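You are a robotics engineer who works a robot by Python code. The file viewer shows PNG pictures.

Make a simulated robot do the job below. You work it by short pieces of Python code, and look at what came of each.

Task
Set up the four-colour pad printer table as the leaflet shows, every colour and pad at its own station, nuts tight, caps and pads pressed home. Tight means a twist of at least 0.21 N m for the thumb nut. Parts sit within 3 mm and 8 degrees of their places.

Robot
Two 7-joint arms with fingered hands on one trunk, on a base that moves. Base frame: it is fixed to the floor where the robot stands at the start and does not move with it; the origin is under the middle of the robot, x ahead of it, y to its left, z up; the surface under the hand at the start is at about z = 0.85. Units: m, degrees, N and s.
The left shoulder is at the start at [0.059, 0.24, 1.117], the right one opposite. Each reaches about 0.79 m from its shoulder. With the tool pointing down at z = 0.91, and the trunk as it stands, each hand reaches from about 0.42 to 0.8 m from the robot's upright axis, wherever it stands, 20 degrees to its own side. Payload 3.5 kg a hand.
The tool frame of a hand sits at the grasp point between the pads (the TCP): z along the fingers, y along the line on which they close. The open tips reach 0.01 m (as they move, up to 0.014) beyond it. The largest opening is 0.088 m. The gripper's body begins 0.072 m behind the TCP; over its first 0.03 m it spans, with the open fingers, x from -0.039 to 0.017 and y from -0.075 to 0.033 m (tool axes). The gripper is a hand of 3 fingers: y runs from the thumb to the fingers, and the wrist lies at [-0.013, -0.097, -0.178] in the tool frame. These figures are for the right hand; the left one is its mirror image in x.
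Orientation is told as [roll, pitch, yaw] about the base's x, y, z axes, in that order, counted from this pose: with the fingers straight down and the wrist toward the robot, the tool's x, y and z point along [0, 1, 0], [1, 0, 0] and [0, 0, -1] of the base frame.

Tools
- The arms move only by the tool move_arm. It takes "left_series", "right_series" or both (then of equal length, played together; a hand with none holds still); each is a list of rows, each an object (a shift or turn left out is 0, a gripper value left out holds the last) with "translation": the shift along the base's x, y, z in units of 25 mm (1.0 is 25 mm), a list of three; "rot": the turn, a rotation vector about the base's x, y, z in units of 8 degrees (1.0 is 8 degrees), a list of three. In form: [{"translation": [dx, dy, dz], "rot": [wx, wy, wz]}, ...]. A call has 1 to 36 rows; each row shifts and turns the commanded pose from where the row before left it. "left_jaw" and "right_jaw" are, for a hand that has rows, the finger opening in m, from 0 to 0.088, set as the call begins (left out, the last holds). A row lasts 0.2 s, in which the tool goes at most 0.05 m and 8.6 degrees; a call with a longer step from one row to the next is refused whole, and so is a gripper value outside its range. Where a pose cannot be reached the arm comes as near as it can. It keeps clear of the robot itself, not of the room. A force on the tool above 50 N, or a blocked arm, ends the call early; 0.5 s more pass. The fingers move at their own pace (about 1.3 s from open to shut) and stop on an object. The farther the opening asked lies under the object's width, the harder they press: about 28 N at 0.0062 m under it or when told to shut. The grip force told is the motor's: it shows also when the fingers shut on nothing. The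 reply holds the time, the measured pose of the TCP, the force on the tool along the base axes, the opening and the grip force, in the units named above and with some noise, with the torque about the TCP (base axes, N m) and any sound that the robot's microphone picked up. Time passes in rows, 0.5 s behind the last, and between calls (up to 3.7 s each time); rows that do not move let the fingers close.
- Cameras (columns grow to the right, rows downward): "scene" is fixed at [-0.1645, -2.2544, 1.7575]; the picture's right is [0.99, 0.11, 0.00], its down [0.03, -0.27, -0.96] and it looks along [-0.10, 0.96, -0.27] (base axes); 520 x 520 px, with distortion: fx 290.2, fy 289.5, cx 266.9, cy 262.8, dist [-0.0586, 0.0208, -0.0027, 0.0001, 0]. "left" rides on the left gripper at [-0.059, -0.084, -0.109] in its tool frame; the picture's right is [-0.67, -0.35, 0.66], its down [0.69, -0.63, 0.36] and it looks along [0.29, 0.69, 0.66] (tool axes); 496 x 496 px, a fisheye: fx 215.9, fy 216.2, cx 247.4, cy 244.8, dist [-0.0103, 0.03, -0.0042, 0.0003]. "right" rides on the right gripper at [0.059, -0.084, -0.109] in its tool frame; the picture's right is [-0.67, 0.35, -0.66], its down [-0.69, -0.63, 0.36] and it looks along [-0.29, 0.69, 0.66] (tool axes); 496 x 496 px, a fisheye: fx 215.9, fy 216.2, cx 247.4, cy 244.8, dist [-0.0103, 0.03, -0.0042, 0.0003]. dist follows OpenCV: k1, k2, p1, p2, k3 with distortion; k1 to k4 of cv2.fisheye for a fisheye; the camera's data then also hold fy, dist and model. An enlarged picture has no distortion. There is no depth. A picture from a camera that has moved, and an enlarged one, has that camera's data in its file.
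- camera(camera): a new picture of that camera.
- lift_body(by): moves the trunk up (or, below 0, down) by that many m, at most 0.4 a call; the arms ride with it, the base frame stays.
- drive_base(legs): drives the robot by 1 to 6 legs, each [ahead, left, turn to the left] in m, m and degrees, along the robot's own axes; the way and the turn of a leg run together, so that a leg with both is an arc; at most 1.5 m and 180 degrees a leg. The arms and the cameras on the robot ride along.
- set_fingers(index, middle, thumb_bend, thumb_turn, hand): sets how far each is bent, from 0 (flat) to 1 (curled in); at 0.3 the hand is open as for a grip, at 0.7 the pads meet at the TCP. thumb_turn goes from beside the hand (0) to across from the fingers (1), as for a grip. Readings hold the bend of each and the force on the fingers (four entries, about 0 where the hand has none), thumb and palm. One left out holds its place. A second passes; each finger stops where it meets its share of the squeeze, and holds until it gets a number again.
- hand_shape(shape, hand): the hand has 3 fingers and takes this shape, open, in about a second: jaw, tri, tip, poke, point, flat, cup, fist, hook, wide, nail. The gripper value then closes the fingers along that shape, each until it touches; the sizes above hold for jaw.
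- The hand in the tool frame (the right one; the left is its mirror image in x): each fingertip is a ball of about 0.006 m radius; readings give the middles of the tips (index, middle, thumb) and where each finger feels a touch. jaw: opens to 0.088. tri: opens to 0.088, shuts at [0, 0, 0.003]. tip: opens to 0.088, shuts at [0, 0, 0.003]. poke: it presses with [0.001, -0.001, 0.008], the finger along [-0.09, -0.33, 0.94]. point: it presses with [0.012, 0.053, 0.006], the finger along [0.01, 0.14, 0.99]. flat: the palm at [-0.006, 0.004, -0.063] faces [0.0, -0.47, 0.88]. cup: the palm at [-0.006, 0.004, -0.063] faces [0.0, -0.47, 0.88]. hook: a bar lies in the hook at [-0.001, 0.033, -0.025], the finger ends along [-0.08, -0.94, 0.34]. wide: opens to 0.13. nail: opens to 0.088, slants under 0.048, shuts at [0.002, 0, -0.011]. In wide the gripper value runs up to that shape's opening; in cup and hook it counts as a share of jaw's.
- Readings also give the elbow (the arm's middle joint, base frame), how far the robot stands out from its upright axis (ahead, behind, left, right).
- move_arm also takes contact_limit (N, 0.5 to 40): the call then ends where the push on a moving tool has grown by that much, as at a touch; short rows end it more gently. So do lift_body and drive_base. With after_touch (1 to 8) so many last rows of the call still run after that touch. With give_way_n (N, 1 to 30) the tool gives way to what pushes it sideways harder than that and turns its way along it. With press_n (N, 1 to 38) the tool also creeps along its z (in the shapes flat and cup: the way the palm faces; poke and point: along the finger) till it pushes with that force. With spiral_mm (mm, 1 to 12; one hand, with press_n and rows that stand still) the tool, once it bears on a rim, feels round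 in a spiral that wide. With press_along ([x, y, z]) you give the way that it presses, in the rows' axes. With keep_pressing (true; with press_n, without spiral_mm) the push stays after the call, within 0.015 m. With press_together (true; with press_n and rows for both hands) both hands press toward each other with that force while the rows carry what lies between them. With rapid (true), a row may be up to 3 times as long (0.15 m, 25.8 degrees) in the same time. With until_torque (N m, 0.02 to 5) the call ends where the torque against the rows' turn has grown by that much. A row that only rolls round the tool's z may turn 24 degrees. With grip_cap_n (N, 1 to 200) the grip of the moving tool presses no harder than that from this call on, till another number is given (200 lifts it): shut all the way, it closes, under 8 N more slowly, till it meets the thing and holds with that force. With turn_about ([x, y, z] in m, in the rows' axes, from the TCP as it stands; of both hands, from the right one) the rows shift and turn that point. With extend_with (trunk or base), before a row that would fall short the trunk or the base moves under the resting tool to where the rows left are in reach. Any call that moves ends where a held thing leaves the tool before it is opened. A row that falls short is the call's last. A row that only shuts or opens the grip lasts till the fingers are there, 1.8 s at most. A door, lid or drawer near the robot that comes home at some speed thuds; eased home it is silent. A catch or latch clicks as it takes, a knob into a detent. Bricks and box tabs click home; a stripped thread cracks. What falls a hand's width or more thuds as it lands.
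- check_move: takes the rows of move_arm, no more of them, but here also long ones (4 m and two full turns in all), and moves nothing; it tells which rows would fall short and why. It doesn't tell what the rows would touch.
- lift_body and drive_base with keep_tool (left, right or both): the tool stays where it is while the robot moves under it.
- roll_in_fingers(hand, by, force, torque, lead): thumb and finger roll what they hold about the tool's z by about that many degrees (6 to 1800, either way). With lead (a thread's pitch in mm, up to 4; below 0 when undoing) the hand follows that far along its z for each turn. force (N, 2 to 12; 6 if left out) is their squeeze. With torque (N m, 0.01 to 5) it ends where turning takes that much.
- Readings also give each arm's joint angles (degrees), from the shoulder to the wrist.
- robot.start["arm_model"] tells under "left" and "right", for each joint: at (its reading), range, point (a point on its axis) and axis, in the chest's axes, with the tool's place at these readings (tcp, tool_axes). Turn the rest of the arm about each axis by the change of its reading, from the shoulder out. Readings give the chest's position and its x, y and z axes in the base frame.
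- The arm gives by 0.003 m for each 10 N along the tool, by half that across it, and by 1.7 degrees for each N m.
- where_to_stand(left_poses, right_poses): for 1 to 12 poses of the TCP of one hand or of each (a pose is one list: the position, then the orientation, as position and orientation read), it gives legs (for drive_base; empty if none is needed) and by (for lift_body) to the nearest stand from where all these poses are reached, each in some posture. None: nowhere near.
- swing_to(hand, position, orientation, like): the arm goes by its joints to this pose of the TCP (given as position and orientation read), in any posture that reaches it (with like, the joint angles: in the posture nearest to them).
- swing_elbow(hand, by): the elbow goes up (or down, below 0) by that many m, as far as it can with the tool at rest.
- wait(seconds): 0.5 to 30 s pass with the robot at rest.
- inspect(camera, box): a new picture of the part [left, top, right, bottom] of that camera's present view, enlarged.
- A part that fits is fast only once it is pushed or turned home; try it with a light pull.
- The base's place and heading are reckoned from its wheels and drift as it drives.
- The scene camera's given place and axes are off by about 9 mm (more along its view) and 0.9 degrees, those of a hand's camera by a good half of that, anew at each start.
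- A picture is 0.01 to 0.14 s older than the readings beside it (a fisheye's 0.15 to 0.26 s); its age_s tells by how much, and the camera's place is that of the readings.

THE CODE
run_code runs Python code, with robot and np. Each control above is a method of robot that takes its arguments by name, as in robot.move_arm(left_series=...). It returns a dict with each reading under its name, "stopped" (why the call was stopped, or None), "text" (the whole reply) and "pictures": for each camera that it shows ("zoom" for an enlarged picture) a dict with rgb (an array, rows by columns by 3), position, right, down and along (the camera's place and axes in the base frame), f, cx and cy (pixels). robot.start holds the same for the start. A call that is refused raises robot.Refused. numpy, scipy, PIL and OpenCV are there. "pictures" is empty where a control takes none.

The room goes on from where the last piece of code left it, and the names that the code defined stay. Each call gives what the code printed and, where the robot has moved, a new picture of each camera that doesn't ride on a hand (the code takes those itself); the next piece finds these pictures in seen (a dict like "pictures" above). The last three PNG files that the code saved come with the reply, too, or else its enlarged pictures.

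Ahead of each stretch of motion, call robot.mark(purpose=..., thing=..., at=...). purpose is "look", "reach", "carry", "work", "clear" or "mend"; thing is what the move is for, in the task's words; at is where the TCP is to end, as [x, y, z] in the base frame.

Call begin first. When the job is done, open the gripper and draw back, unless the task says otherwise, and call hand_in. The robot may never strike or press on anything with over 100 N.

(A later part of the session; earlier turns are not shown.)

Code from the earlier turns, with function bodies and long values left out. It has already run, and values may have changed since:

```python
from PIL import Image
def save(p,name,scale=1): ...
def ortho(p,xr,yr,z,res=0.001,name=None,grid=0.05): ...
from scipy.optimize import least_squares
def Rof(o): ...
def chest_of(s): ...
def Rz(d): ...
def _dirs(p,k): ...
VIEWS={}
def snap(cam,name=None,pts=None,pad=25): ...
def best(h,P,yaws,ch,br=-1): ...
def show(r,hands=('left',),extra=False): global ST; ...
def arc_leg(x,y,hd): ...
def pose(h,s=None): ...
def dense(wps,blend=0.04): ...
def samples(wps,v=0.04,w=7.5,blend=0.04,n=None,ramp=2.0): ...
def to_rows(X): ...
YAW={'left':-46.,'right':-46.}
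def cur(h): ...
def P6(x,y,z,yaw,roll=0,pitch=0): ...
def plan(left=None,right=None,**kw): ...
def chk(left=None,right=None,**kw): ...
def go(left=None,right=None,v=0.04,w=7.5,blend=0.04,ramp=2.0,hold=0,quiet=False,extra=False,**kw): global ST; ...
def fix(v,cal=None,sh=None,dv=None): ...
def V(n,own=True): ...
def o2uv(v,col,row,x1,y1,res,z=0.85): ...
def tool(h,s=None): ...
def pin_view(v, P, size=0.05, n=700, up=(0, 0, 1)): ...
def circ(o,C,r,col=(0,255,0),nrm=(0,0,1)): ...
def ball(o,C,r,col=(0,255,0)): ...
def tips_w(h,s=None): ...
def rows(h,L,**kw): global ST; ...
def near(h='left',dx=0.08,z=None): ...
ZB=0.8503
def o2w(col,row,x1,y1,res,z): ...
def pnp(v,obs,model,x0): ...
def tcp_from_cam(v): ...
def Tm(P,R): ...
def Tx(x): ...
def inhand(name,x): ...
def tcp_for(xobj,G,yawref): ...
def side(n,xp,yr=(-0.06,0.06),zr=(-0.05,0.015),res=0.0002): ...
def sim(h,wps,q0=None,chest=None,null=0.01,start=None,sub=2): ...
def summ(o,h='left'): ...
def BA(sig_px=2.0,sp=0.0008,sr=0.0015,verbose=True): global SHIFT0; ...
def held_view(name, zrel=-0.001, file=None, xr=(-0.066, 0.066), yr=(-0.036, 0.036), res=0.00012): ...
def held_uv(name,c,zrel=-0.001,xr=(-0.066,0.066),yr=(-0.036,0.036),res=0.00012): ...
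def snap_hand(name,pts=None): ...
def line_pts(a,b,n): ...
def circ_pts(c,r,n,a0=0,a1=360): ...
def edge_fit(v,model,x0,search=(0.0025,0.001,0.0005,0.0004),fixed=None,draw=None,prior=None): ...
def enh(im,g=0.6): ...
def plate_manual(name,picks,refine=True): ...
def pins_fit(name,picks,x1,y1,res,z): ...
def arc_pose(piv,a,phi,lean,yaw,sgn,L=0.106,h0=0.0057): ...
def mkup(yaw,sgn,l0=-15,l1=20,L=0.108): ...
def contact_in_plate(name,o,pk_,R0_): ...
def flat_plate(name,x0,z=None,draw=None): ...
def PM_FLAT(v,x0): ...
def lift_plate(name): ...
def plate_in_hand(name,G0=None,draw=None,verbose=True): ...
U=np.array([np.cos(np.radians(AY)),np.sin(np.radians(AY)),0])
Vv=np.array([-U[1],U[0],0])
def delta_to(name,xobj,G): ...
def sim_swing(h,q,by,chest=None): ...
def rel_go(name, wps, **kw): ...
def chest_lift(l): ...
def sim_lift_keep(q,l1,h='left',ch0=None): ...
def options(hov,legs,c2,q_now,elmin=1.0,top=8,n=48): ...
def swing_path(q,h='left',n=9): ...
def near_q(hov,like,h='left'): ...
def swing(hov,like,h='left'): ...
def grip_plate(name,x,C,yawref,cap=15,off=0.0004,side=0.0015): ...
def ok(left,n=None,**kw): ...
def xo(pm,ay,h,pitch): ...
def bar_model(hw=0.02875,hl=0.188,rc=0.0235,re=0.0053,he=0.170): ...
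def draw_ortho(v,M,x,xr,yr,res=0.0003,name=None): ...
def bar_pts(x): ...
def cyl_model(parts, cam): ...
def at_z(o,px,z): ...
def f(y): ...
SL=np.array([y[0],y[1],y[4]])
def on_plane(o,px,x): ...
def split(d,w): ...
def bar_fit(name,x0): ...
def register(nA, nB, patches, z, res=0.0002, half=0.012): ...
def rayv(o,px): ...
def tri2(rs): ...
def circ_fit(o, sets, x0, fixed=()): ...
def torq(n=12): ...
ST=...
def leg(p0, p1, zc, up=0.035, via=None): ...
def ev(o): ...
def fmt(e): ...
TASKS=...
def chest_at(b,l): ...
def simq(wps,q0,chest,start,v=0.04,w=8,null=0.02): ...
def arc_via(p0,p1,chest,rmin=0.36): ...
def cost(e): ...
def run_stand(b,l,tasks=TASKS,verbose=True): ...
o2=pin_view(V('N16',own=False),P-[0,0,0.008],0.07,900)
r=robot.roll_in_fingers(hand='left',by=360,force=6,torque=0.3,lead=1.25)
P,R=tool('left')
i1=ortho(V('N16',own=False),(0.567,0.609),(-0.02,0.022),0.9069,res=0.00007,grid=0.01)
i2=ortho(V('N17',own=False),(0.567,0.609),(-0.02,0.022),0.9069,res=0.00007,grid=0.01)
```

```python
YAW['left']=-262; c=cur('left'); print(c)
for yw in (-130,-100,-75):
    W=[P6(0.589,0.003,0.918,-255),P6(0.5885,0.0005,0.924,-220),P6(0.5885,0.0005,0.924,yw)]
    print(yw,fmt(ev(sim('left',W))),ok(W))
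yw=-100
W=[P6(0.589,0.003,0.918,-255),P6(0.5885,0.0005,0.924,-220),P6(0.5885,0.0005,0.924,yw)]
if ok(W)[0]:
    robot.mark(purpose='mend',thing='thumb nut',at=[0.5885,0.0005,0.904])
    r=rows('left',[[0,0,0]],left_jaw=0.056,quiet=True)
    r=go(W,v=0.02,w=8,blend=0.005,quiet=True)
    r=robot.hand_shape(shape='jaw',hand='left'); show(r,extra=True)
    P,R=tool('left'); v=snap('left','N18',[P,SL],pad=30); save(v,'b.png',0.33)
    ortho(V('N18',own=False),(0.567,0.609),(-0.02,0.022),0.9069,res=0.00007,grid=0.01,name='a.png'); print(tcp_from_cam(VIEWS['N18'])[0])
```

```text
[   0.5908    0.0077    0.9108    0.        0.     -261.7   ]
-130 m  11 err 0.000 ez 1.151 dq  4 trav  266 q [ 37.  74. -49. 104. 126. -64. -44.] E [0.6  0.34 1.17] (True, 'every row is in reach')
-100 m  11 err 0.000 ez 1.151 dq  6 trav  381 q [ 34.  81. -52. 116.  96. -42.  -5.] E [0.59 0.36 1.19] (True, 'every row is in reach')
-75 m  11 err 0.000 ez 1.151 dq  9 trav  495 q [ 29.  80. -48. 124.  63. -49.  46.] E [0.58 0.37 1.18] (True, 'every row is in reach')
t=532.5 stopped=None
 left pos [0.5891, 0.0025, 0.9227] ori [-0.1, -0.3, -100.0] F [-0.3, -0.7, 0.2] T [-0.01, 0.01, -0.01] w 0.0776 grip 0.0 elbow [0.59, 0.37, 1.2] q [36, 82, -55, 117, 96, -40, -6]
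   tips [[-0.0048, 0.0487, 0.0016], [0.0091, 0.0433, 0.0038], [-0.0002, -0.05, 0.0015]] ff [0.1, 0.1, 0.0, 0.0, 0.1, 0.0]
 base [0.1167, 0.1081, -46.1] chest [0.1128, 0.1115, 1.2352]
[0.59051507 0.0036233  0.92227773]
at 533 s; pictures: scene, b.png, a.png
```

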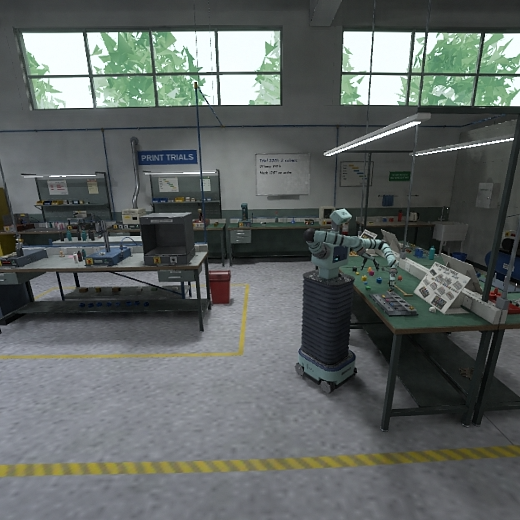

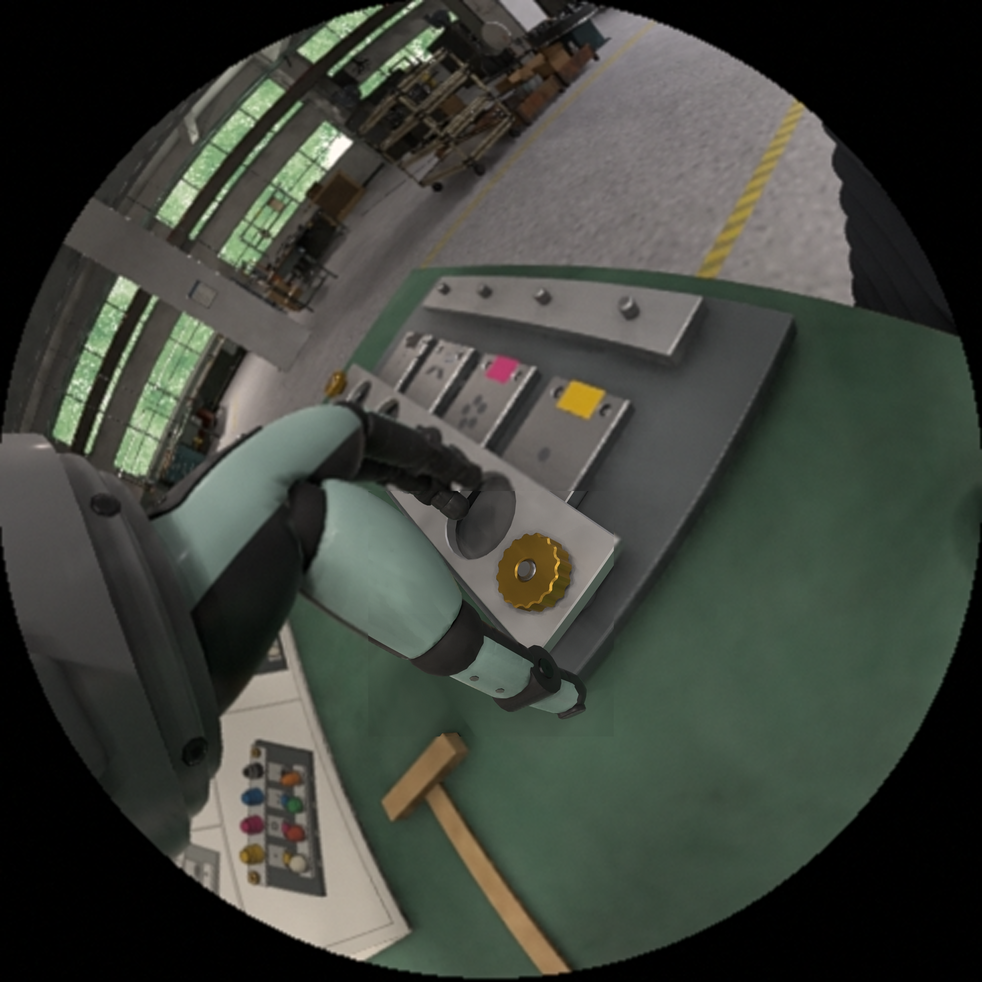

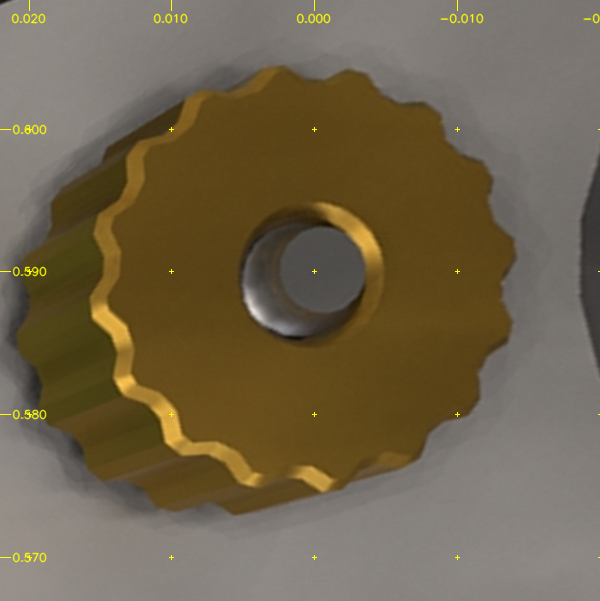

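```python
nc=np.array([0.5898,0.0001,0.9069]); R=Rof(np.array([0,0,-100.])); g=nc-R@[0.0018,-0.0025,0]
robot.mark(purpose='work',thing='thumb nut',at=[float(g[0]),float(g[1]),0.904])
rel_go('N18',[P6(g[0],g[1],0.904,-100)],v=0.006,left_jaw=0.044,hold=2,quiet=True)
snap('left','N19',[nc],pad=20)
im=ortho(V('N19',own=False),(0.567,0.609),(-0.02,0.022),0.9069,res=0.00007,grid=0.01,name='a.png')
M=cyl_model([(0.00505,0,0,345,24)],0.0); M=[(p,-n) for p,n in M]
xx,q=edge_fit(V('N19',own=False),M,[*nc,0,0,0],search=(0.0015,0.0006,0.0003),fixed=(2,3,4,5))
Pc,Rc=tcp_from_cam(VIEWS['N19']); print(q,xx[:3].round(4),Pc.round(4),(Rc.T@(xx[:3]-Pc)).round(4)); show(ST)
```

```text
(23, 24, 0.32) [ 0.5883 -0.0002  0.9069] [ 0.5861 -0.0026  0.9043] [ 0.0017 -0.0028 -0.0026]
t=534.4 stopped=None
 left pos [0.5861, -0.0037, 0.9047] ori [-0.1, 0.5, -100.0] F [-0.1, -0.1, -0.3] T [-0.02, -0.01, 0.0] w 0.0433 grip 0.1 elbow [0.59, 0.36, 1.19] q [36, 79, -56, 115, 92, -41, -4]
 base [0.1167, 0.1081, -46.1] chest [0.1128, 0.1115, 1.2352]
 left_mean force: [-0.15, -0.19, -0.13]
 right_mean force: [-0.03, -0.27, -0.11]
 left joints allow a turn about the tool's z of: [240.0, -110.0]
at 534 s; pictures: scene, a.png
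```

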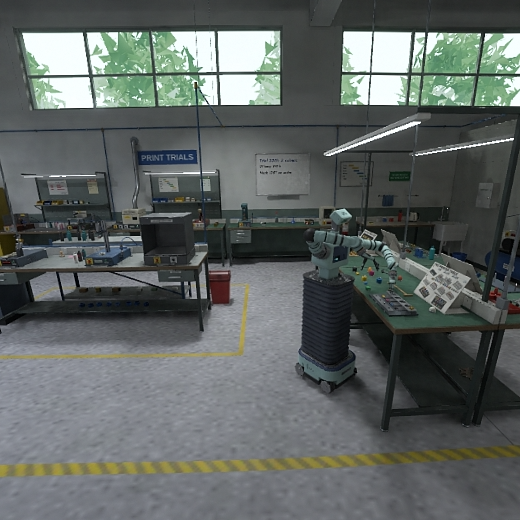

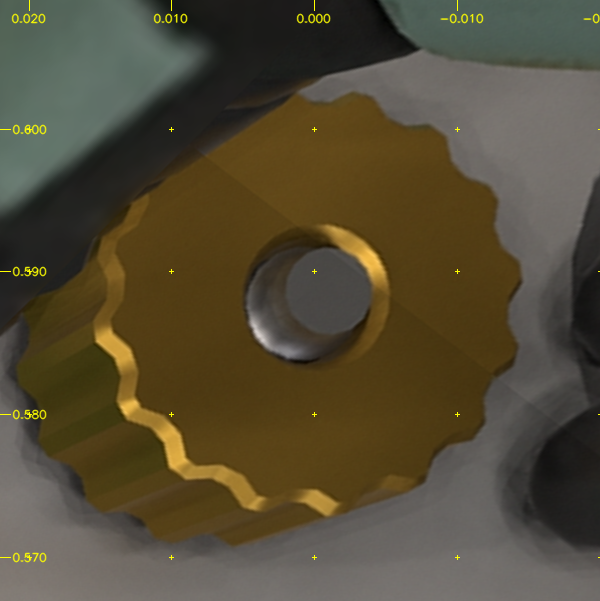

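```python
r=rows('left',[[0,0,0]]*5,left_jaw=0.0,grip_cap_n=27)
cc=np.array([0.0017,-0.0027]); log=[]
if r['left_finger_force']>15:
    for k in range(7):
        r=rows('left',[[0,0,0,0,0,-3.5]]*(4 if k==0 else 2),until_torque=0.34,turn_about=(tool('left')[1]@[cc[0],cc[1],0]).tolist(),quiet=True)
        print(r['time_s'],r['stopped'],r['left_orientation'][2],r['left_wrist_torque'],r['left_contact_force'],r['left_touch'])
        th=r['left_touch'][2]
        if r['stopped'] or r['left_wrist_torque'][2]>0.285 or np.hypot(*r['left_contact_force'][:2])>6 or th is None or th[0]>0.004: break
    r=rows('left',[[0,0,0]]*3,left_jaw=0.046)
YAW['left']=-120
P,R=tool('left'); snap('left','N20',[P],pad=25)
i1=ortho(V('N19',own=False),(0.567,0.609),(-0.02,0.022),0.9069,res=0.00007,grid=0.01); i2=ortho(V('N20',own=False),(0.567,0.609),(-0.02,0.022),0.9069,res=0.00007,grid=0.01); Image.fromarray(np.hstack([i1,i2])).save('b.png')
```

```text
t=536.7 stopped=None
 left pos [0.5846, -0.0025, 0.9054] ori [-0.2, 0.3, -100.0] F [-3.9, 1.0, -0.9] T [-0.05, 0.01, -0.07] w 0.0157 grip 27.3 elbow [0.59, 0.36, 1.19] q [36, 79, -56, 115, 92, -40, -4]
   tips [[-0.0069, 0.0106, 0.0031], [0.009, 0.0126, 0.0045], [0.0007, -0.0219, 0.0018]] ff [23.0, 15.8, 0.0, 0.0, 24.8, 0.0]
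 base [0.1166, 0.1082, -46.1] chest [0.1106, 0.1115, 1.2348]
 left_mean force: [-0.41, -0.17, 0.21]
 left_touch: [[-0.0047, 0.0095, 0.004], [0.0075, 0.0102, 0.0034], [0.001, -0.018, 0.0023]]
 right_mean force: [0.06, -0.02, -0.07]
 left joints allow a turn about the tool's z of: [240.0, -110.0]
538.0 None -114.0 [-0.06, 0.0, 0.07] [0.2, -2.7, 0.4] [[-0.0038, 0.0114, 0.0034], [0.0085, 0.0093, 0.0032], [-0.0035, -0.0183, 0.0016]]
538.7 None -120.9 [-0.05, 0.03, 0.14] [-1.9, -2.3, 0.1] [[-0.0025, 0.0106, 0.0033], [0.0087, 0.0095, 0.0022], [-0.003, -0.018, 0.0018]]
539.5 None -127.7 [-0.04, 0.01, 0.21] [-4.4, -1.1, -0.3] [[-0.0018, 0.0096, 0.0038], [0.0074, 0.0106, 0.0032], [-0.0015, -0.0183, 0.0019]]
540.3 None -134.6 [-0.04, -0.02, 0.3] [-5.9, 1.1, -0.8] [[-0.0033, 0.0102, 0.0029], [0.0073, 0.01, 0.0044], [0.0, -0.0187, 0.0022]]
t=542.7 stopped=None
 left pos [0.5843, -0.0002, 0.9042] ori [-0.3, -0.1, -134.6] F [-0.4, 0.1, 0.0] T [-0.03, 0.03, 0.03] w 0.0461 grip 0.0 elbow [0.6, 0.33, 1.17] q [40, 73, -54, 102, 127, -64, -49]
   tips [[-0.0038, 0.0289, 0.0041], [0.009, 0.029, 0.0031], [-0.0004, -0.03, 0.0017]] ff [0.0, 0.1, 0.0, 0.0, 0.0, 0.0]
 base [0.1167, 0.1082, -46.1] chest [0.1124, 0.1102, 1.2318]
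 left_mean force: [-2.29, 1.66, 0.37]
 right_mean force: [0.09, -0.13, -0.02]
 left joints allow a turn about the tool's z of: [210.0, -140.0]
at 543 s; pictures: scene, b.png
```

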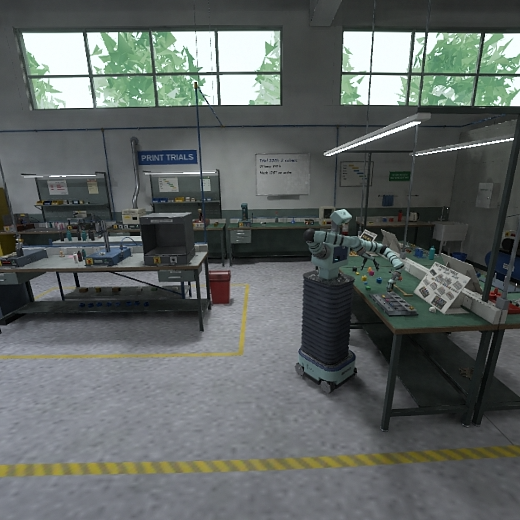

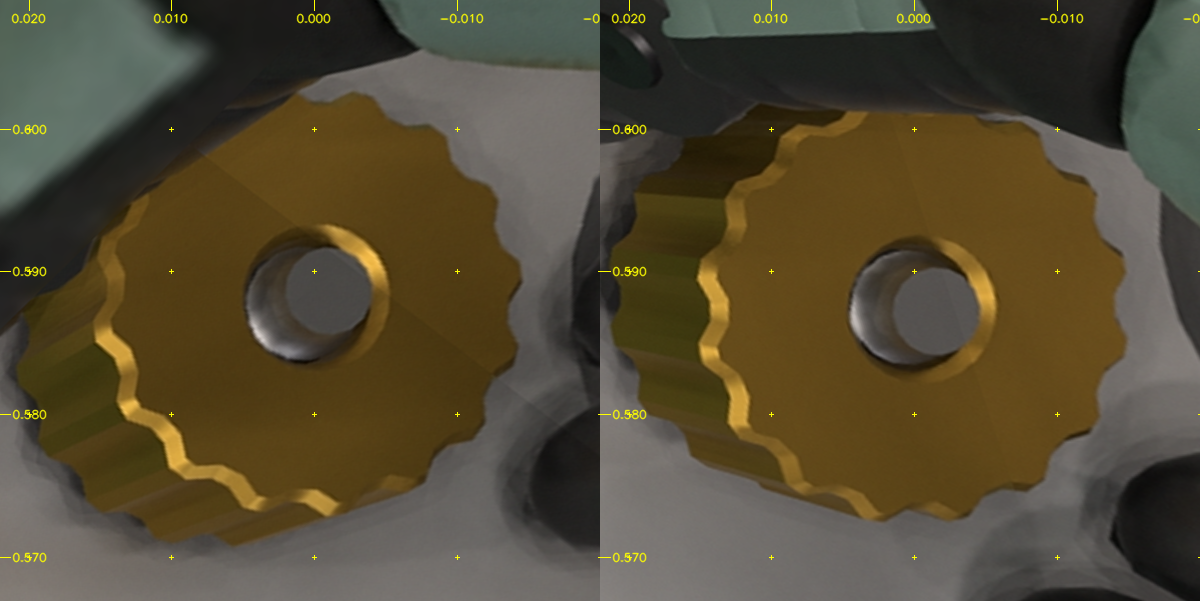

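```python
print([k for k in robot.start.keys()])
YAW['left']=-134
T2=[TASKS[i] for i in (1,3,2,4,5,6,7,8,9,10)]
run_stand((0.1167,0.1081,-46.1),0.113,T2)
```

```text
['stopped', 'text', 'time_s', 'left_position', 'left_orientation', 'left_contact_force', 'left_wrist_torque', 'left_width', 'left_finger_force', 'left_shape', 'left_bend', 'left_finger forces', 'left_fingertips', 'left_joint angles', 'left_elbow', 'right_position', 'right_orientation', 'right_contact_force', 'right_wrist_torque', 'right_width', 'right_finger_force', 'right_shape', 'right_bend', 'right_finger forces', 'right_fingertips', 'right_joint angles', 'right_elbow', 'trunk travel left (down, up)', 'robot x, y, heading', 'stands out', 'chest position', 'chest axes', 'pictures', 'arm_model']
cupY -160 m   2 err 0.002 ez 1.188 dq 18 trav  358 q [  19.  117.  -92.  122.  156.  -45. -146.] E [0.52 0.44 1.34]
cupY -110 m   1 err 0.000 ez 1.190 dq 14 trav  382 q [ 52.  72. -68. 104. 108. -43. -21.] E [0.61 0.3  1.19]
cupB -70 m   1 err 0.027 ez 1.207 dq 22 trav  432 q [  88.  136. -145.  120.  163.  -19.  -95.] E [0.42 0.51 1.32]
cupB -110 m   1 err 0.004 ez 1.125 dq 30 trav  642 q [ 58.  42. -54.  71. 105. -63. -19.] E [0.59 0.16 1.13]
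cupM -130 m   2 err 0.007 ez 1.140 dq 30 trav  639 q [ -48.   65.   29.   63.  153. -119. -104.] E [0.4  0.54 1.18]
cupM -110 m   3 err 0.000 ez 1.100 dq 11 trav  534 q [ 43.  50. -42.  89. 100. -68. -13.] E [0.59 0.24 1.1 ]
cupK -130 m   0 err 0.000 ez 1.114 dq 12 trav  671 q [ -50.   43.   58.   54.  143. -154. -103.] E [0.31 0.54 1.13]
cupK -110 m   1 err 0.000 ez 1.058 dq 16 trav  690 q [ 62.  16. -21.  40.  85. -79. -30.] E [0.52 0.05 1.11]
capY -130 m   2 err 0.001 ez 1.052 dq 17 trav  632 q [ -51.   32.   54.   82.  142. -147.  -88.] E [0.26 0.52 1.1 ]
capY -110 m   2 err 0.000 ez 1.049 dq  8 trav  484 q [ 24.  47. -17. 104. 100. -88.  -8.] E [0.55 0.3  1.05]
capB -160 m  12 err 0.000 ez 1.064 dq 10 trav  325 q [ -39.   50.   16.  124.  126. -117.  -71.] E [0.36 0.52 1.1 ]
capB -110 m  12 err 0.000 ez 1.078 dq 10 trav  416 q [ 49.  32. -30.  72.  94. -83. -14.] E [0.56 0.15 1.08]
capK -160 m   5 err 0.000 ez 1.081 dq 11 trav  536 q [ -50.   44.   37.   98.  137. -137.  -96.] E [0.31 0.54 1.12]
capK -110 m   5 err 0.000 ez 1.098 dq 14 trav  602 q [ 64.  21. -35.  43.  96. -76. -27.] E [0.54 0.06 1.12]
padO -70 m   5 err 0.000 ez 1.097 dq 16 trav  679 q [ -42.   51.   51.   40.  142. -109.  -80.] E [0.36 0.53 1.12]
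padO -110 m   7 err 0.000 ez 1.067 dq 14 trav  691 q [ 54.  16. -42.  66.  79. -71.  -4.] E [0.51 0.08 1.07]
padG -160 m  11 err 0.000 ez 1.068 dq 10 trav  347 q [ -7.  63. -19. 126. 115. -91. -54.] E [0.49 0.44 1.09]
padG -110 m  10 err 0.000 ez 1.039 dq  9 trav  306 q [ 43.  27. -41.  89.  77. -76.   6.] E [0.53 0.15 1.04]
padR -40 m  21 err 0.000 ez 1.050 dq  9 trav  460 q [-21.  59.  27.  67. 107. -60. -29.] E [0.45 0.48 1.1 ]
padR -110 m  18 err 0.000 ez 1.039 dq  9 trav  425 q [ 35.  38. -43. 107.  77. -75.  11.] E [0.55 0.22 1.04]
STAND (0.1167, 0.1081, -46.1) 0.113 total 16960
at 543 s; pictures: none, as the robot has not moved
```

```python
c=cur('left'); q0=np.array(ST['left_joint angles']); ch=chest_of(ST)
for nm,tg in (('M',(0.58,0.55)),('K',(0.435,0.67)),('B',(0.589,0.322))):
  for via in ((0.66,0.25),(0.72,0.28)):
    for yw in (-160,-130,-100,-70):
        W=leg(c,P6(*tg,0.885,yw),0.96,via=via if nm!='B' else None); o=simq(W,q0,ch,c); e=ev(o); print(nm,via,yw,fmt(e),'q6max %.0f'%max(p[1][5] for p in o))
```

```text
M (0.66, 0.25) -160 m   1 err 0.000 ez 1.185 dq 21 trav  513 q [ -47.   70.   23.   68.  146. -123. -121.] E [0.42 0.53 1.19] q6max -66
M (0.66, 0.25) -130 m   1 err 0.012 ez 1.175 dq 30 trav  514 q [ -48.   65.   29.   62.  153. -119. -104.] E [0.4  0.54 1.18] q6max -65
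M (0.66, 0.25) -100 m   0 err 0.344 ez 1.074 dq 30 trav  384 q [ 13.  60. -29.  34. 164. -94. -93.] E [0.54 0.37 1.07] q6max -53
M (0.66, 0.25) -70 m  10 err 0.314 ez 1.185 dq 17 trav  342 q [ 14. 113. -71. 123. 154.   4. -77.] E [0.53 0.44 1.32] q6max 5
M (0.72, 0.28) -160 m   0 err 0.001 ez 1.179 dq 17 trav  537 q [ -46.   68.   25.   68.  145. -127. -119.] E [0.42 0.53 1.18] q6max -66
M (0.72, 0.28) -130 m   1 err 0.001 ez 1.176 dq 17 trav  521 q [ -48.   66.   28.   62.  154. -119. -104.] E [0.4  0.54 1.18] q6max -66
M (0.72, 0.28) -100 m   2 err 0.002 ez 1.163 dq 29 trav  521 q [ -52.   57.   38.   65.  151. -107.  -88.] E [0.36 0.54 1.16] q6max -62
M (0.72, 0.28) -70 m   1 err 0.023 ez 1.139 dq 30 trav  553 q [-54.  45.  48.  76. 139. -91. -68.] E [0.3  0.54 1.14] q6max -54
K (0.66, 0.25) -160 m   0 err 0.002 ez 1.117 dq 29 trav  640 q [ -50.   41.   57.   67.  136. -163. -115.] E [0.29 0.54 1.12] q6max -66
K (0.66, 0.25) -130 m   1 err 0.013 ez 1.123 dq 30 trav  648 q [ -49.   43.   60.   54.  144. -157. -100.] E [0.31 0.54 1.12] q6max -63
K (0.66, 0.25) -100 m   0 err 0.473 ez 1.186 dq 11 trav  219 q [ 13. 107. -57.  99. 164. -45. -82.] E [0.54 0.43 1.3 ] q6max -45
K (0.66, 0.25) -70 m  10 err 0.557 ez 1.186 dq 15 trav  229 q [ 16. 110. -64. 110. 154. -13. -66.] E [0.54 0.43 1.31] q6max -13
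K (0.72, 0.28) -160 m   0 err 0.001 ez 1.118 dq 18 trav  666 q [ -50.   41.   57.   67.  135. -162. -116.] E [0.29 0.54 1.12] q6max -66
K (0.72, 0.28) -130 m   1 err 0.001 ez 1.124 dq 17 trav  639 q [ -49.   43.   60.   54.  144. -157. -100.] E [0.31 0.54 1.12] q6max -64
K (0.72, 0.28) -100 m   0 err 0.001 ez 1.131 dq 18 trav  646 q [ -52.   42.   61.   48.  147. -140.  -91.] E [0.3  0.54 1.13] q6max -60
K (0.72, 0.28) -70 m   1 err 0.025 ez 1.121 dq 30 trav  662 q [ -54.   34.   67.   54.  143. -123.  -77.] E [0.25 0.53 1.12] q6max -53
B (0.66, 0.25) -160 m   1 err 0.020 ez 1.184 dq 30 trav  305 q [  34.  107.  -87.  101.  161.  -70. -127.] E [0.54 0.43 1.3 ] q6max -66
B (0.66, 0.25) -130 m   2 err 0.076 ez 1.185 dq 14 trav  245 q [   0.  101.  -51.  102.  162.  -51. -110.] E [0.54 0.44 1.26] q6max -50
B (0.66, 0.25) -100 m  11 err 0.143 ez 1.185 dq 21 trav  304 q [ -0. 101. -50. 113. 153. -21. -89.] E [0.54 0.44 1.26] q6max -21
B (0.66, 0.25) -70 m  12 err 0.110 ez 1.185 dq 30 trav  499 q [ 37. 120. -93. 123. 107.   7. -33.] E [0.51 0.44 1.35] q6max 12
B (0.72, 0.28) -160 m   1 err 0.020 ez 1.184 dq 30 trav  305 q [  34.  107.  -87.  101.  161.  -70. -127.] E [0.54 0.43 1.3 ] q6max -66
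B (0.72, 0.28) -130 m   2 err 0.076 ez 1.185 dq 14 trav  245 q [   0.  101.  -51.  102.  162.  -51. -110.] E [0.54 0.44 1.26] q6max -50
B (0.72, 0.28) -100 m  11 err 0.143 ez 1.185 dq 21 trav  304 q [ -0. 101. -50. 113. 153. -21. -89.] E [0.54 0.44 1.26] q6max -21
B (0.72, 0.28) -70 m  12 err 0.110 ez 1.185 dq 30 trav  499 q [ 37. 120. -93. 123. 107.   7. -33.] E [0.51 0.44 1.35] q6max 12
at 543 s; pictures: none, as the robot has not moved
```

```python
robot.mark(purpose='clear',thing='thumb nut',at=[0.586,0.01,0.95])
c=cur('left')
r=go([P6(c[0],c[1],0.925,-134.6),P6(0.592,0.015,0.955,-134.6)],v=0.025,blend=0.015,quiet=True)
r=robot.swing_elbow(hand='left',by=-0.15); show(r)
c=cur('left'); q0=np.array(ST['left_joint angles']); ch=chest_of(ST)
for nm,tg,vias in (('Y',(0.467,0.375),[(0.62,0.24),(0.58,0.28)]),('B',(0.589,0.322),[None])):
  for via in vias:
    for yw in (-175,-150,-125,-100):
        W=leg(c,P6(*tg,0.885,yw),0.96,via=via); o=simq(W,q0,ch,c); e=ev(o); print(nm,via,yw,fmt(e),'q6max %.0f'%max(p[1][5] for p in o))
```

```text
t=545.3 stopped=None
 left pos [0.5925, 0.0148, 0.9551] ori [0.4, 0.3, -134.8] F [0.4, -1.5, -0.4] T [0.04, 0.0, -0.01] w 0.0460 grip 0.1 elbow [0.55, 0.32, 1.05] q [20, 50, -6, 105, 125, -114, -22]
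 base [0.1167, 0.1082, -46.1] chest [0.1121, 0.1101, 1.2318]
Y (0.62, 0.24) -175 m   9 err 0.000 ez 1.057 dq  9 trav  308 q [ -45.   45.   29.  122.  142. -146.  -74.] E [0.33 0.53 1.1 ] q6max -114
Y (0.62, 0.24) -150 m  14 err 0.000 ez 1.056 dq  8 trav  290 q [ -47.   38.   36.  119.  140. -137.  -66.] E [0.29 0.52 1.09] q6max -114
Y (0.62, 0.24) -125 m  15 err 0.000 ez 1.055 dq  8 trav  274 q [ -48.   29.   43.  119.  135. -127.  -59.] E [0.25 0.51 1.07] q6max -112
Y (0.62, 0.24) -100 m  14 err 0.000 ez 1.054 dq  9 trav  264 q [ -49.   19.   49.  121.  127. -116.  -50.] E [0.21 0.49 1.06] q6max -110
Y (0.58, 0.28) -175 m   9 err 0.000 ez 1.057 dq  8 trav  293 q [ -45.   45.   29.  122.  142. -146.  -74.] E [0.33 0.53 1.1 ] q6max -114
Y (0.58, 0.28) -150 m  14 err 0.000 ez 1.056 dq  7 trav  277 q [ -47.   38.   36.  119.  140. -137.  -66.] E [0.29 0.52 1.09] q6max -114
Y (0.58, 0.28) -125 m  15 err 0.000 ez 1.055 dq  8 trav  266 q [ -48.   29.   43.  119.  135. -127.  -59.] E [0.25 0.51 1.07] q6max -112
Y (0.58, 0.28) -100 m  14 err 0.000 ez 1.054 dq  9 trav  264 q [ -49.   19.   49.  121.  127. -116.  -50.] E [0.21 0.49 1.06] q6max -109
B None -175 m   7 err 0.000 ez 1.059 dq  7 trav  221 q [ -21.   60.   17.  100.  148. -145.  -73.] E [0.45 0.48 1.1 ] q6max -115
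B None -150 m  13 err 0.000 ez 1.058 dq  7 trav  207 q [ -25.   54.   26.   99.  143. -135.  -64.] E [0.42 0.49 1.08] q6max -114
B None -125 m  22 err 0.000 ez 1.056 dq  8 trav  191 q [ -29.   46.   34.  102.  135. -123.  -54.] E [0.38 0.49 1.06] q6max -113
B None -100 m  26 err 0.000 ez 1.043 dq  9 trav  182 q [ -32.   37.   41.  108.  124. -110.  -43.] E [0.34 0.49 1.04] q6max -107
at 545 s; pictures: scene
```

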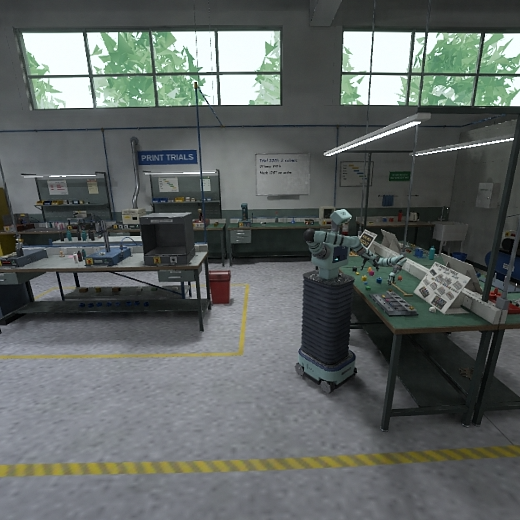

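```python
robot.mark(purpose='reach',thing='yellow ink cup',at=[0.467,0.375,0.883])
W=[P6(0.59,0.25,0.955,-132),P6(0.48,0.368,0.945,-130),P6(0.467,0.375,0.922,-130)]
k=ok(W+[P6(0.467,0.375,0.883,-130)]); print(k)
if k[0]:
    go(W,v=0.04,blend=0.07,hold=2,left_jaw=0.07,extra=True)
    v=snap('left','C0',[[0.467,0.375,0.9],[0.467,0.375,0.855],[0.462,0.294,0.86],[0.589,0.322,0.88]],pad=25); save(v,'b.png',0.33)
    oc=pin_view(V('C0',own=False),[0.467,0.375,0.877],0.09,900); Image.fromarray(enh(oc['rgb'],0.9)).save('a.png')
```

```text
(True, 'every row is in reach')
t=548.4 stopped=None
 left pos [0.4648, 0.3759, 0.919] ori [-0.2, 0.2, -130.4] F [-0.5, -0.1, 0.7] T [-0.05, -0.01, 0.02] w 0.0707 grip 0.2 elbow [0.26, 0.53, 1.1] q [-51, 34, 46, 123, 143, -130, -56]
   tips [[-0.0049, 0.041, 0.0039], [0.0088, 0.0402, 0.0035], [-0.0004, -0.0422, 0.0024]] ff [0.0, 0.1, 0.0, 0.0, 0.0, 0.0]
 base [0.1167, 0.1081, -46.1] chest [0.1097, 0.1124, 1.2341]
 left_mean force: [-0.14, -0.04, -0.28]
 right_mean force: [-0.25, 0.13, -0.4]
 left joints allow a turn about the tool's z of: [110.0, -90.0]
at 548 s; pictures: scene, b.png, a.png
```

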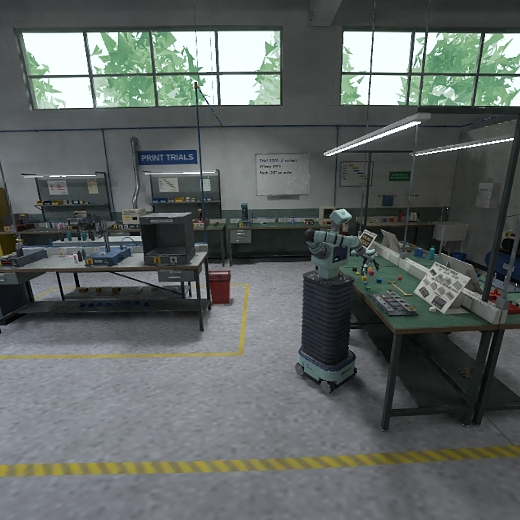

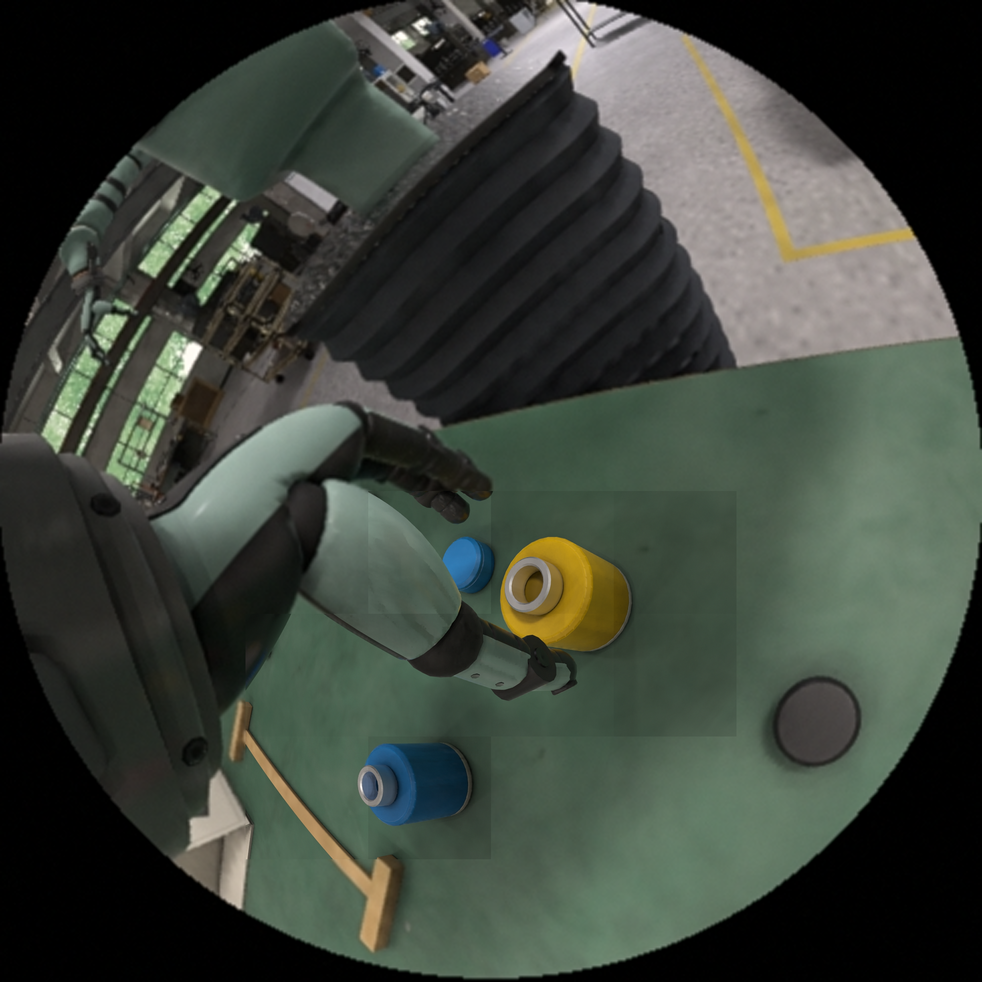

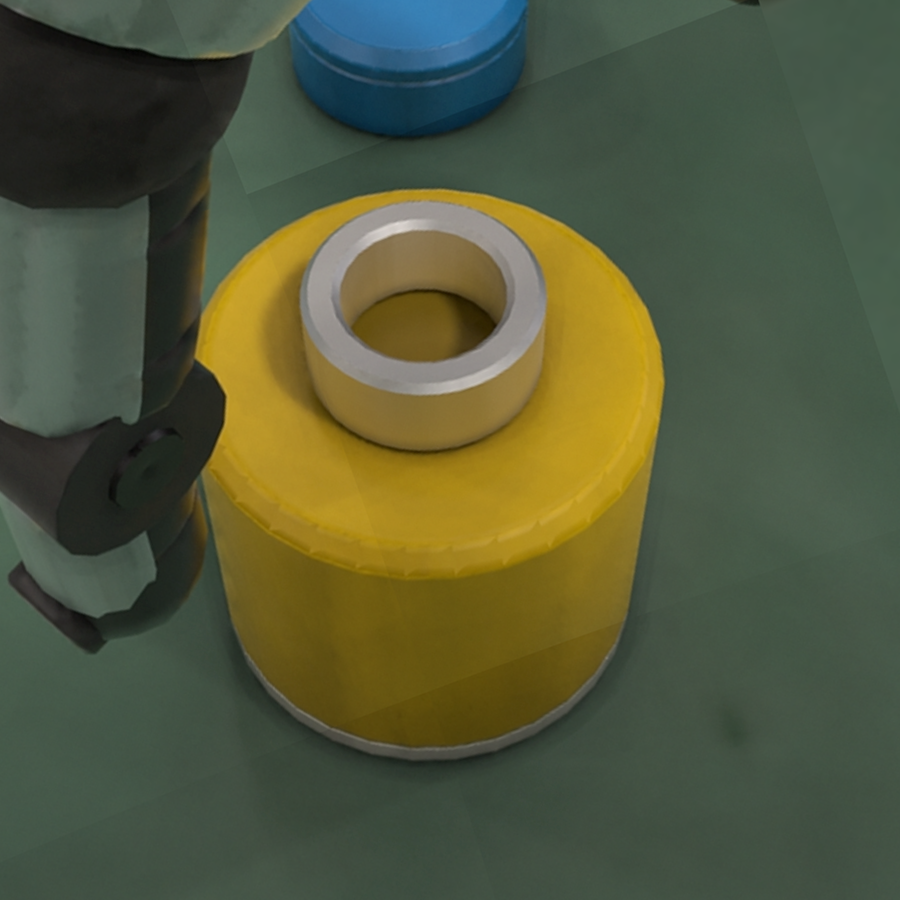

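```python
def rad_at(o,px,c,z): return np.linalg.norm(at_z(o,px,z)[:2]-c)
sets={'bot':[(425,761),(330,738),(270,695),(520,739),(590,686)],'top':[(430,580),(300,552),(560,549),(664,380),(640,470)],'neck':[(300,297),(547,297),(424,394),(340,370),(510,368)],'nb':[(424,451),(345,428),(505,425)]}
def f(y):
    c=y[:2]; e=[]
    for p in sets['bot']: e.append(rad_at(oc,p,c,ZB)-y[2])
    for p in sets['top']: e.append(rad_at(oc,p,c,y[3])-y[2])
    for p in sets['neck']: e.append(rad_at(oc,p,c,y[5])-y[4])
    for p in sets['nb']: e.append(rad_at(oc,p,c,y[6])-y[4])
    return np.array(e)*1e3
s=least_squares(f,[0.467,0.375,0.022,0.89,0.011,0.901,0.892],x_scale=0.001); print(s.x.round(4),s.fun.round(2)); print((s.x[[3,5,6]]-ZB).round(4)); print(tcp_from_cam(VIEWS['C0'])[0])
```

```text
[0.4692 0.3737 0.0227 0.8884 0.0111 0.9005 0.8917] [ 0.15  0.01  0.08 -0.12 -0.2  -0.1  -0.11  0.24  0.03  0.   -0.04 -0.   -0.09 -0.    0.12 -0.03  0.07 -0.03]
[0.0381 0.0502 0.0414]
[0.46644958 0.37623784 0.91961148]
at 548 s; pictures: none, as the robot has not moved
```

```python
def cup_model(v,c,held=False):
    az=np.arctan2(v['position'][1]-c[1],v['position'][0]-c[0])
    return cyl_model([(0.0226,0,-65,65,27),(0.0111,0.0502,0,350,36),(0.0111,0.0414,-55,55,12),(0.0226,0.0381,-60,75,18)],az)
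def cup_fit(name,c,fixed=(2,3,4,5),draw=None,search=(0.004,0.002,0.001,0.0005)):
    v=V(name,own=False); best=None
    offs=[(0,0)] if len(fixed)<4 else [(0,0),(.004,0),(-.004,0),(0,.004),(0,-.004),(.008,0),(-.008,0),(0,.008),(0,-.008)]
    for dx,dy in offs:
        x0=[c[0]+dx,c[1]+dy,c[2],0,0,0]; x,q=edge_fit(v,cup_model(v,x0),x0,search=search,fixed=fixed)
        if best is None or q[0]>best[1][0]: best=(x,q)
        if q[0]>0.72*q[1]: break
    x,q=edge_fit(v,cup_model(v,best[0]),best[0],search=(0.0006,0.0004),fixed=fixed,draw=(draw,800)); print(name,'cup',q,x.round(4)); return x,q
def pick(name,c,z,yaw,cap,ofs=(0.0012,-0.002),jaw=None,zmid=0.015,wmin=0.0,wmax=1):
    R=Rof(np.array([0,0,float(yaw)])); g=np.array(c[:3])-R@[ofs[0],ofs[1],0]
    kw={} if jaw is None else dict(left_jaw=jaw)
    rel_go(name,[P6(g[0],g[1],z+zmid,yaw),P6(g[0],g[1],z,yaw)],v=0.014,blend=0.008,quiet=True,**kw)
    r=rows('left',[[0,0,0]]*4,left_jaw=0.0,grip_cap_n=cap,quiet=True)
    if r['left_finger_force']<cap*0.75: r=rows('left',[[0,0,0]]*3,quiet=True)
    show(r,extra=True); return r['left_finger_force']>=cap*0.7 and wmin<r['left_width']<wmax
x,q=cup_fit('C0',[0.4692,0.3737,ZB],draw='c.png')
CUP=[np.array([0.6072,-0.1678,0])+Vv*0.076*(1.5-i) for i in range(4)]
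if pick('C0',x,0.8843,-130,12,zmid=0.022,wmin=0.03,wmax=0.046):
    c=cur('left'); h=CUP[0]
    robot.mark(purpose='carry',thing='yellow ink cup',at=[float(h[0]),float(h[1]),0.911])
    W=[P6(c[0],c[1],0.93,-130),P6(0.50,0.34,0.962,-128),P6(0.585,0.20,0.965,-124),P6(h[0],h[1]+0.012,0.96,-120),P6(h[0],h[1],0.942,-120)]
    print(fmt(ev(sim('left',W)))); k=ok(W,v=0.03); print(k)
    if k[0]:
        go(W,v=0.03,blend=0.05,hold=2,extra=True)
        P,R=tool('left'); v=snap('left','C1',[P,h+[0,0,0.89],CUP[1]+[0,0,0.89],SL,h+[0,0,0.89]-U*0.04],pad=30); save(v,'b.png',0.33)
        oc=pin_view(V('C1',own=False),P-[0,0,0.025],0.13,1000); Image.fromarray(enh(oc['rgb'],0.9)).save('a.png')
```

```text
C0 cup (92, 93, 0.3) [0.4693 0.3736 0.8503 0.     0.     0.    ]
t=553.0 stopped=None
 left pos [0.4688, 0.3716, 0.8868] ori [0.1, -0.1, -129.9] F [0.5, 0.8, 0.2] T [-0.03, 0.01, 0.0] w 0.0352 grip 8.4 elbow [0.26, 0.51, 1.07] q [-47, 30, 42, 120, 138, -131, -58]
   tips [[-0.0057, 0.022, 0.004], [0.009, 0.0189, 0.0026], [-0.0003, -0.0301, 0.0032]] ff [5.8, 2.7, 0.0, 0.0, 8.3, 0.1]
 base [0.1167, 0.1081, -46.1] chest [0.1096, 0.1124, 1.2338]
 left_mean force: [0.14, -0.22, 0.12]
 left_touch: [[-0.005, 0.0188, 0.0042], [0.0067, 0.016, 0.0026], [-0.0013, -0.0261, 0.003]]
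 right_mean force: [-0.06, -0.03, -0.12]
 left joints allow a turn about the tool's z of: [130.0, -80.0]
m  16 err 0.000 ez 1.038 dq  4 trav  333 q [  26.   42.  -12.  100.  108. -103.  -14.] E [0.54 0.27 1.04]
(True, 'every row is in reach')
t=557.9 stopped=None
 left pos [0.5931, -0.0549, 0.9429] ori [0.0, 0.1, -120.1] F [0.7, 0.5, -1.1] T [0.0, -0.01, 0.0] w 0.0342 grip 11.8 elbow [0.54, 0.28, 1.04] q [26, 42, -11, 102, 108, -104, -12]
   tips [[-0.0051, 0.0219, 0.0023], [0.0103, 0.0185, 0.0035], [-0.0007, -0.0304, 0.0024]] ff [8.7, 3.4, 0.0, 0.1, 11.6, 0.0]
 base [0.1167, 0.1081, -46.1] chest [0.1131, 0.1104, 1.2322]
 left_mean force: [0.39, 0.02, -1.53]
 left_touch: [[-0.0057, 0.0184, 0.0037], [0.0068, 0.0144, 0.0031], [-0.0023, -0.0258, 0.0032]]
 right_mean force: [-0.04, -0.02, -0.06]
 left joints allow a turn about the tool's z of: [220.0, -150.0]
at 558 s; pictures: scene, c.png, b.png, a.png
```

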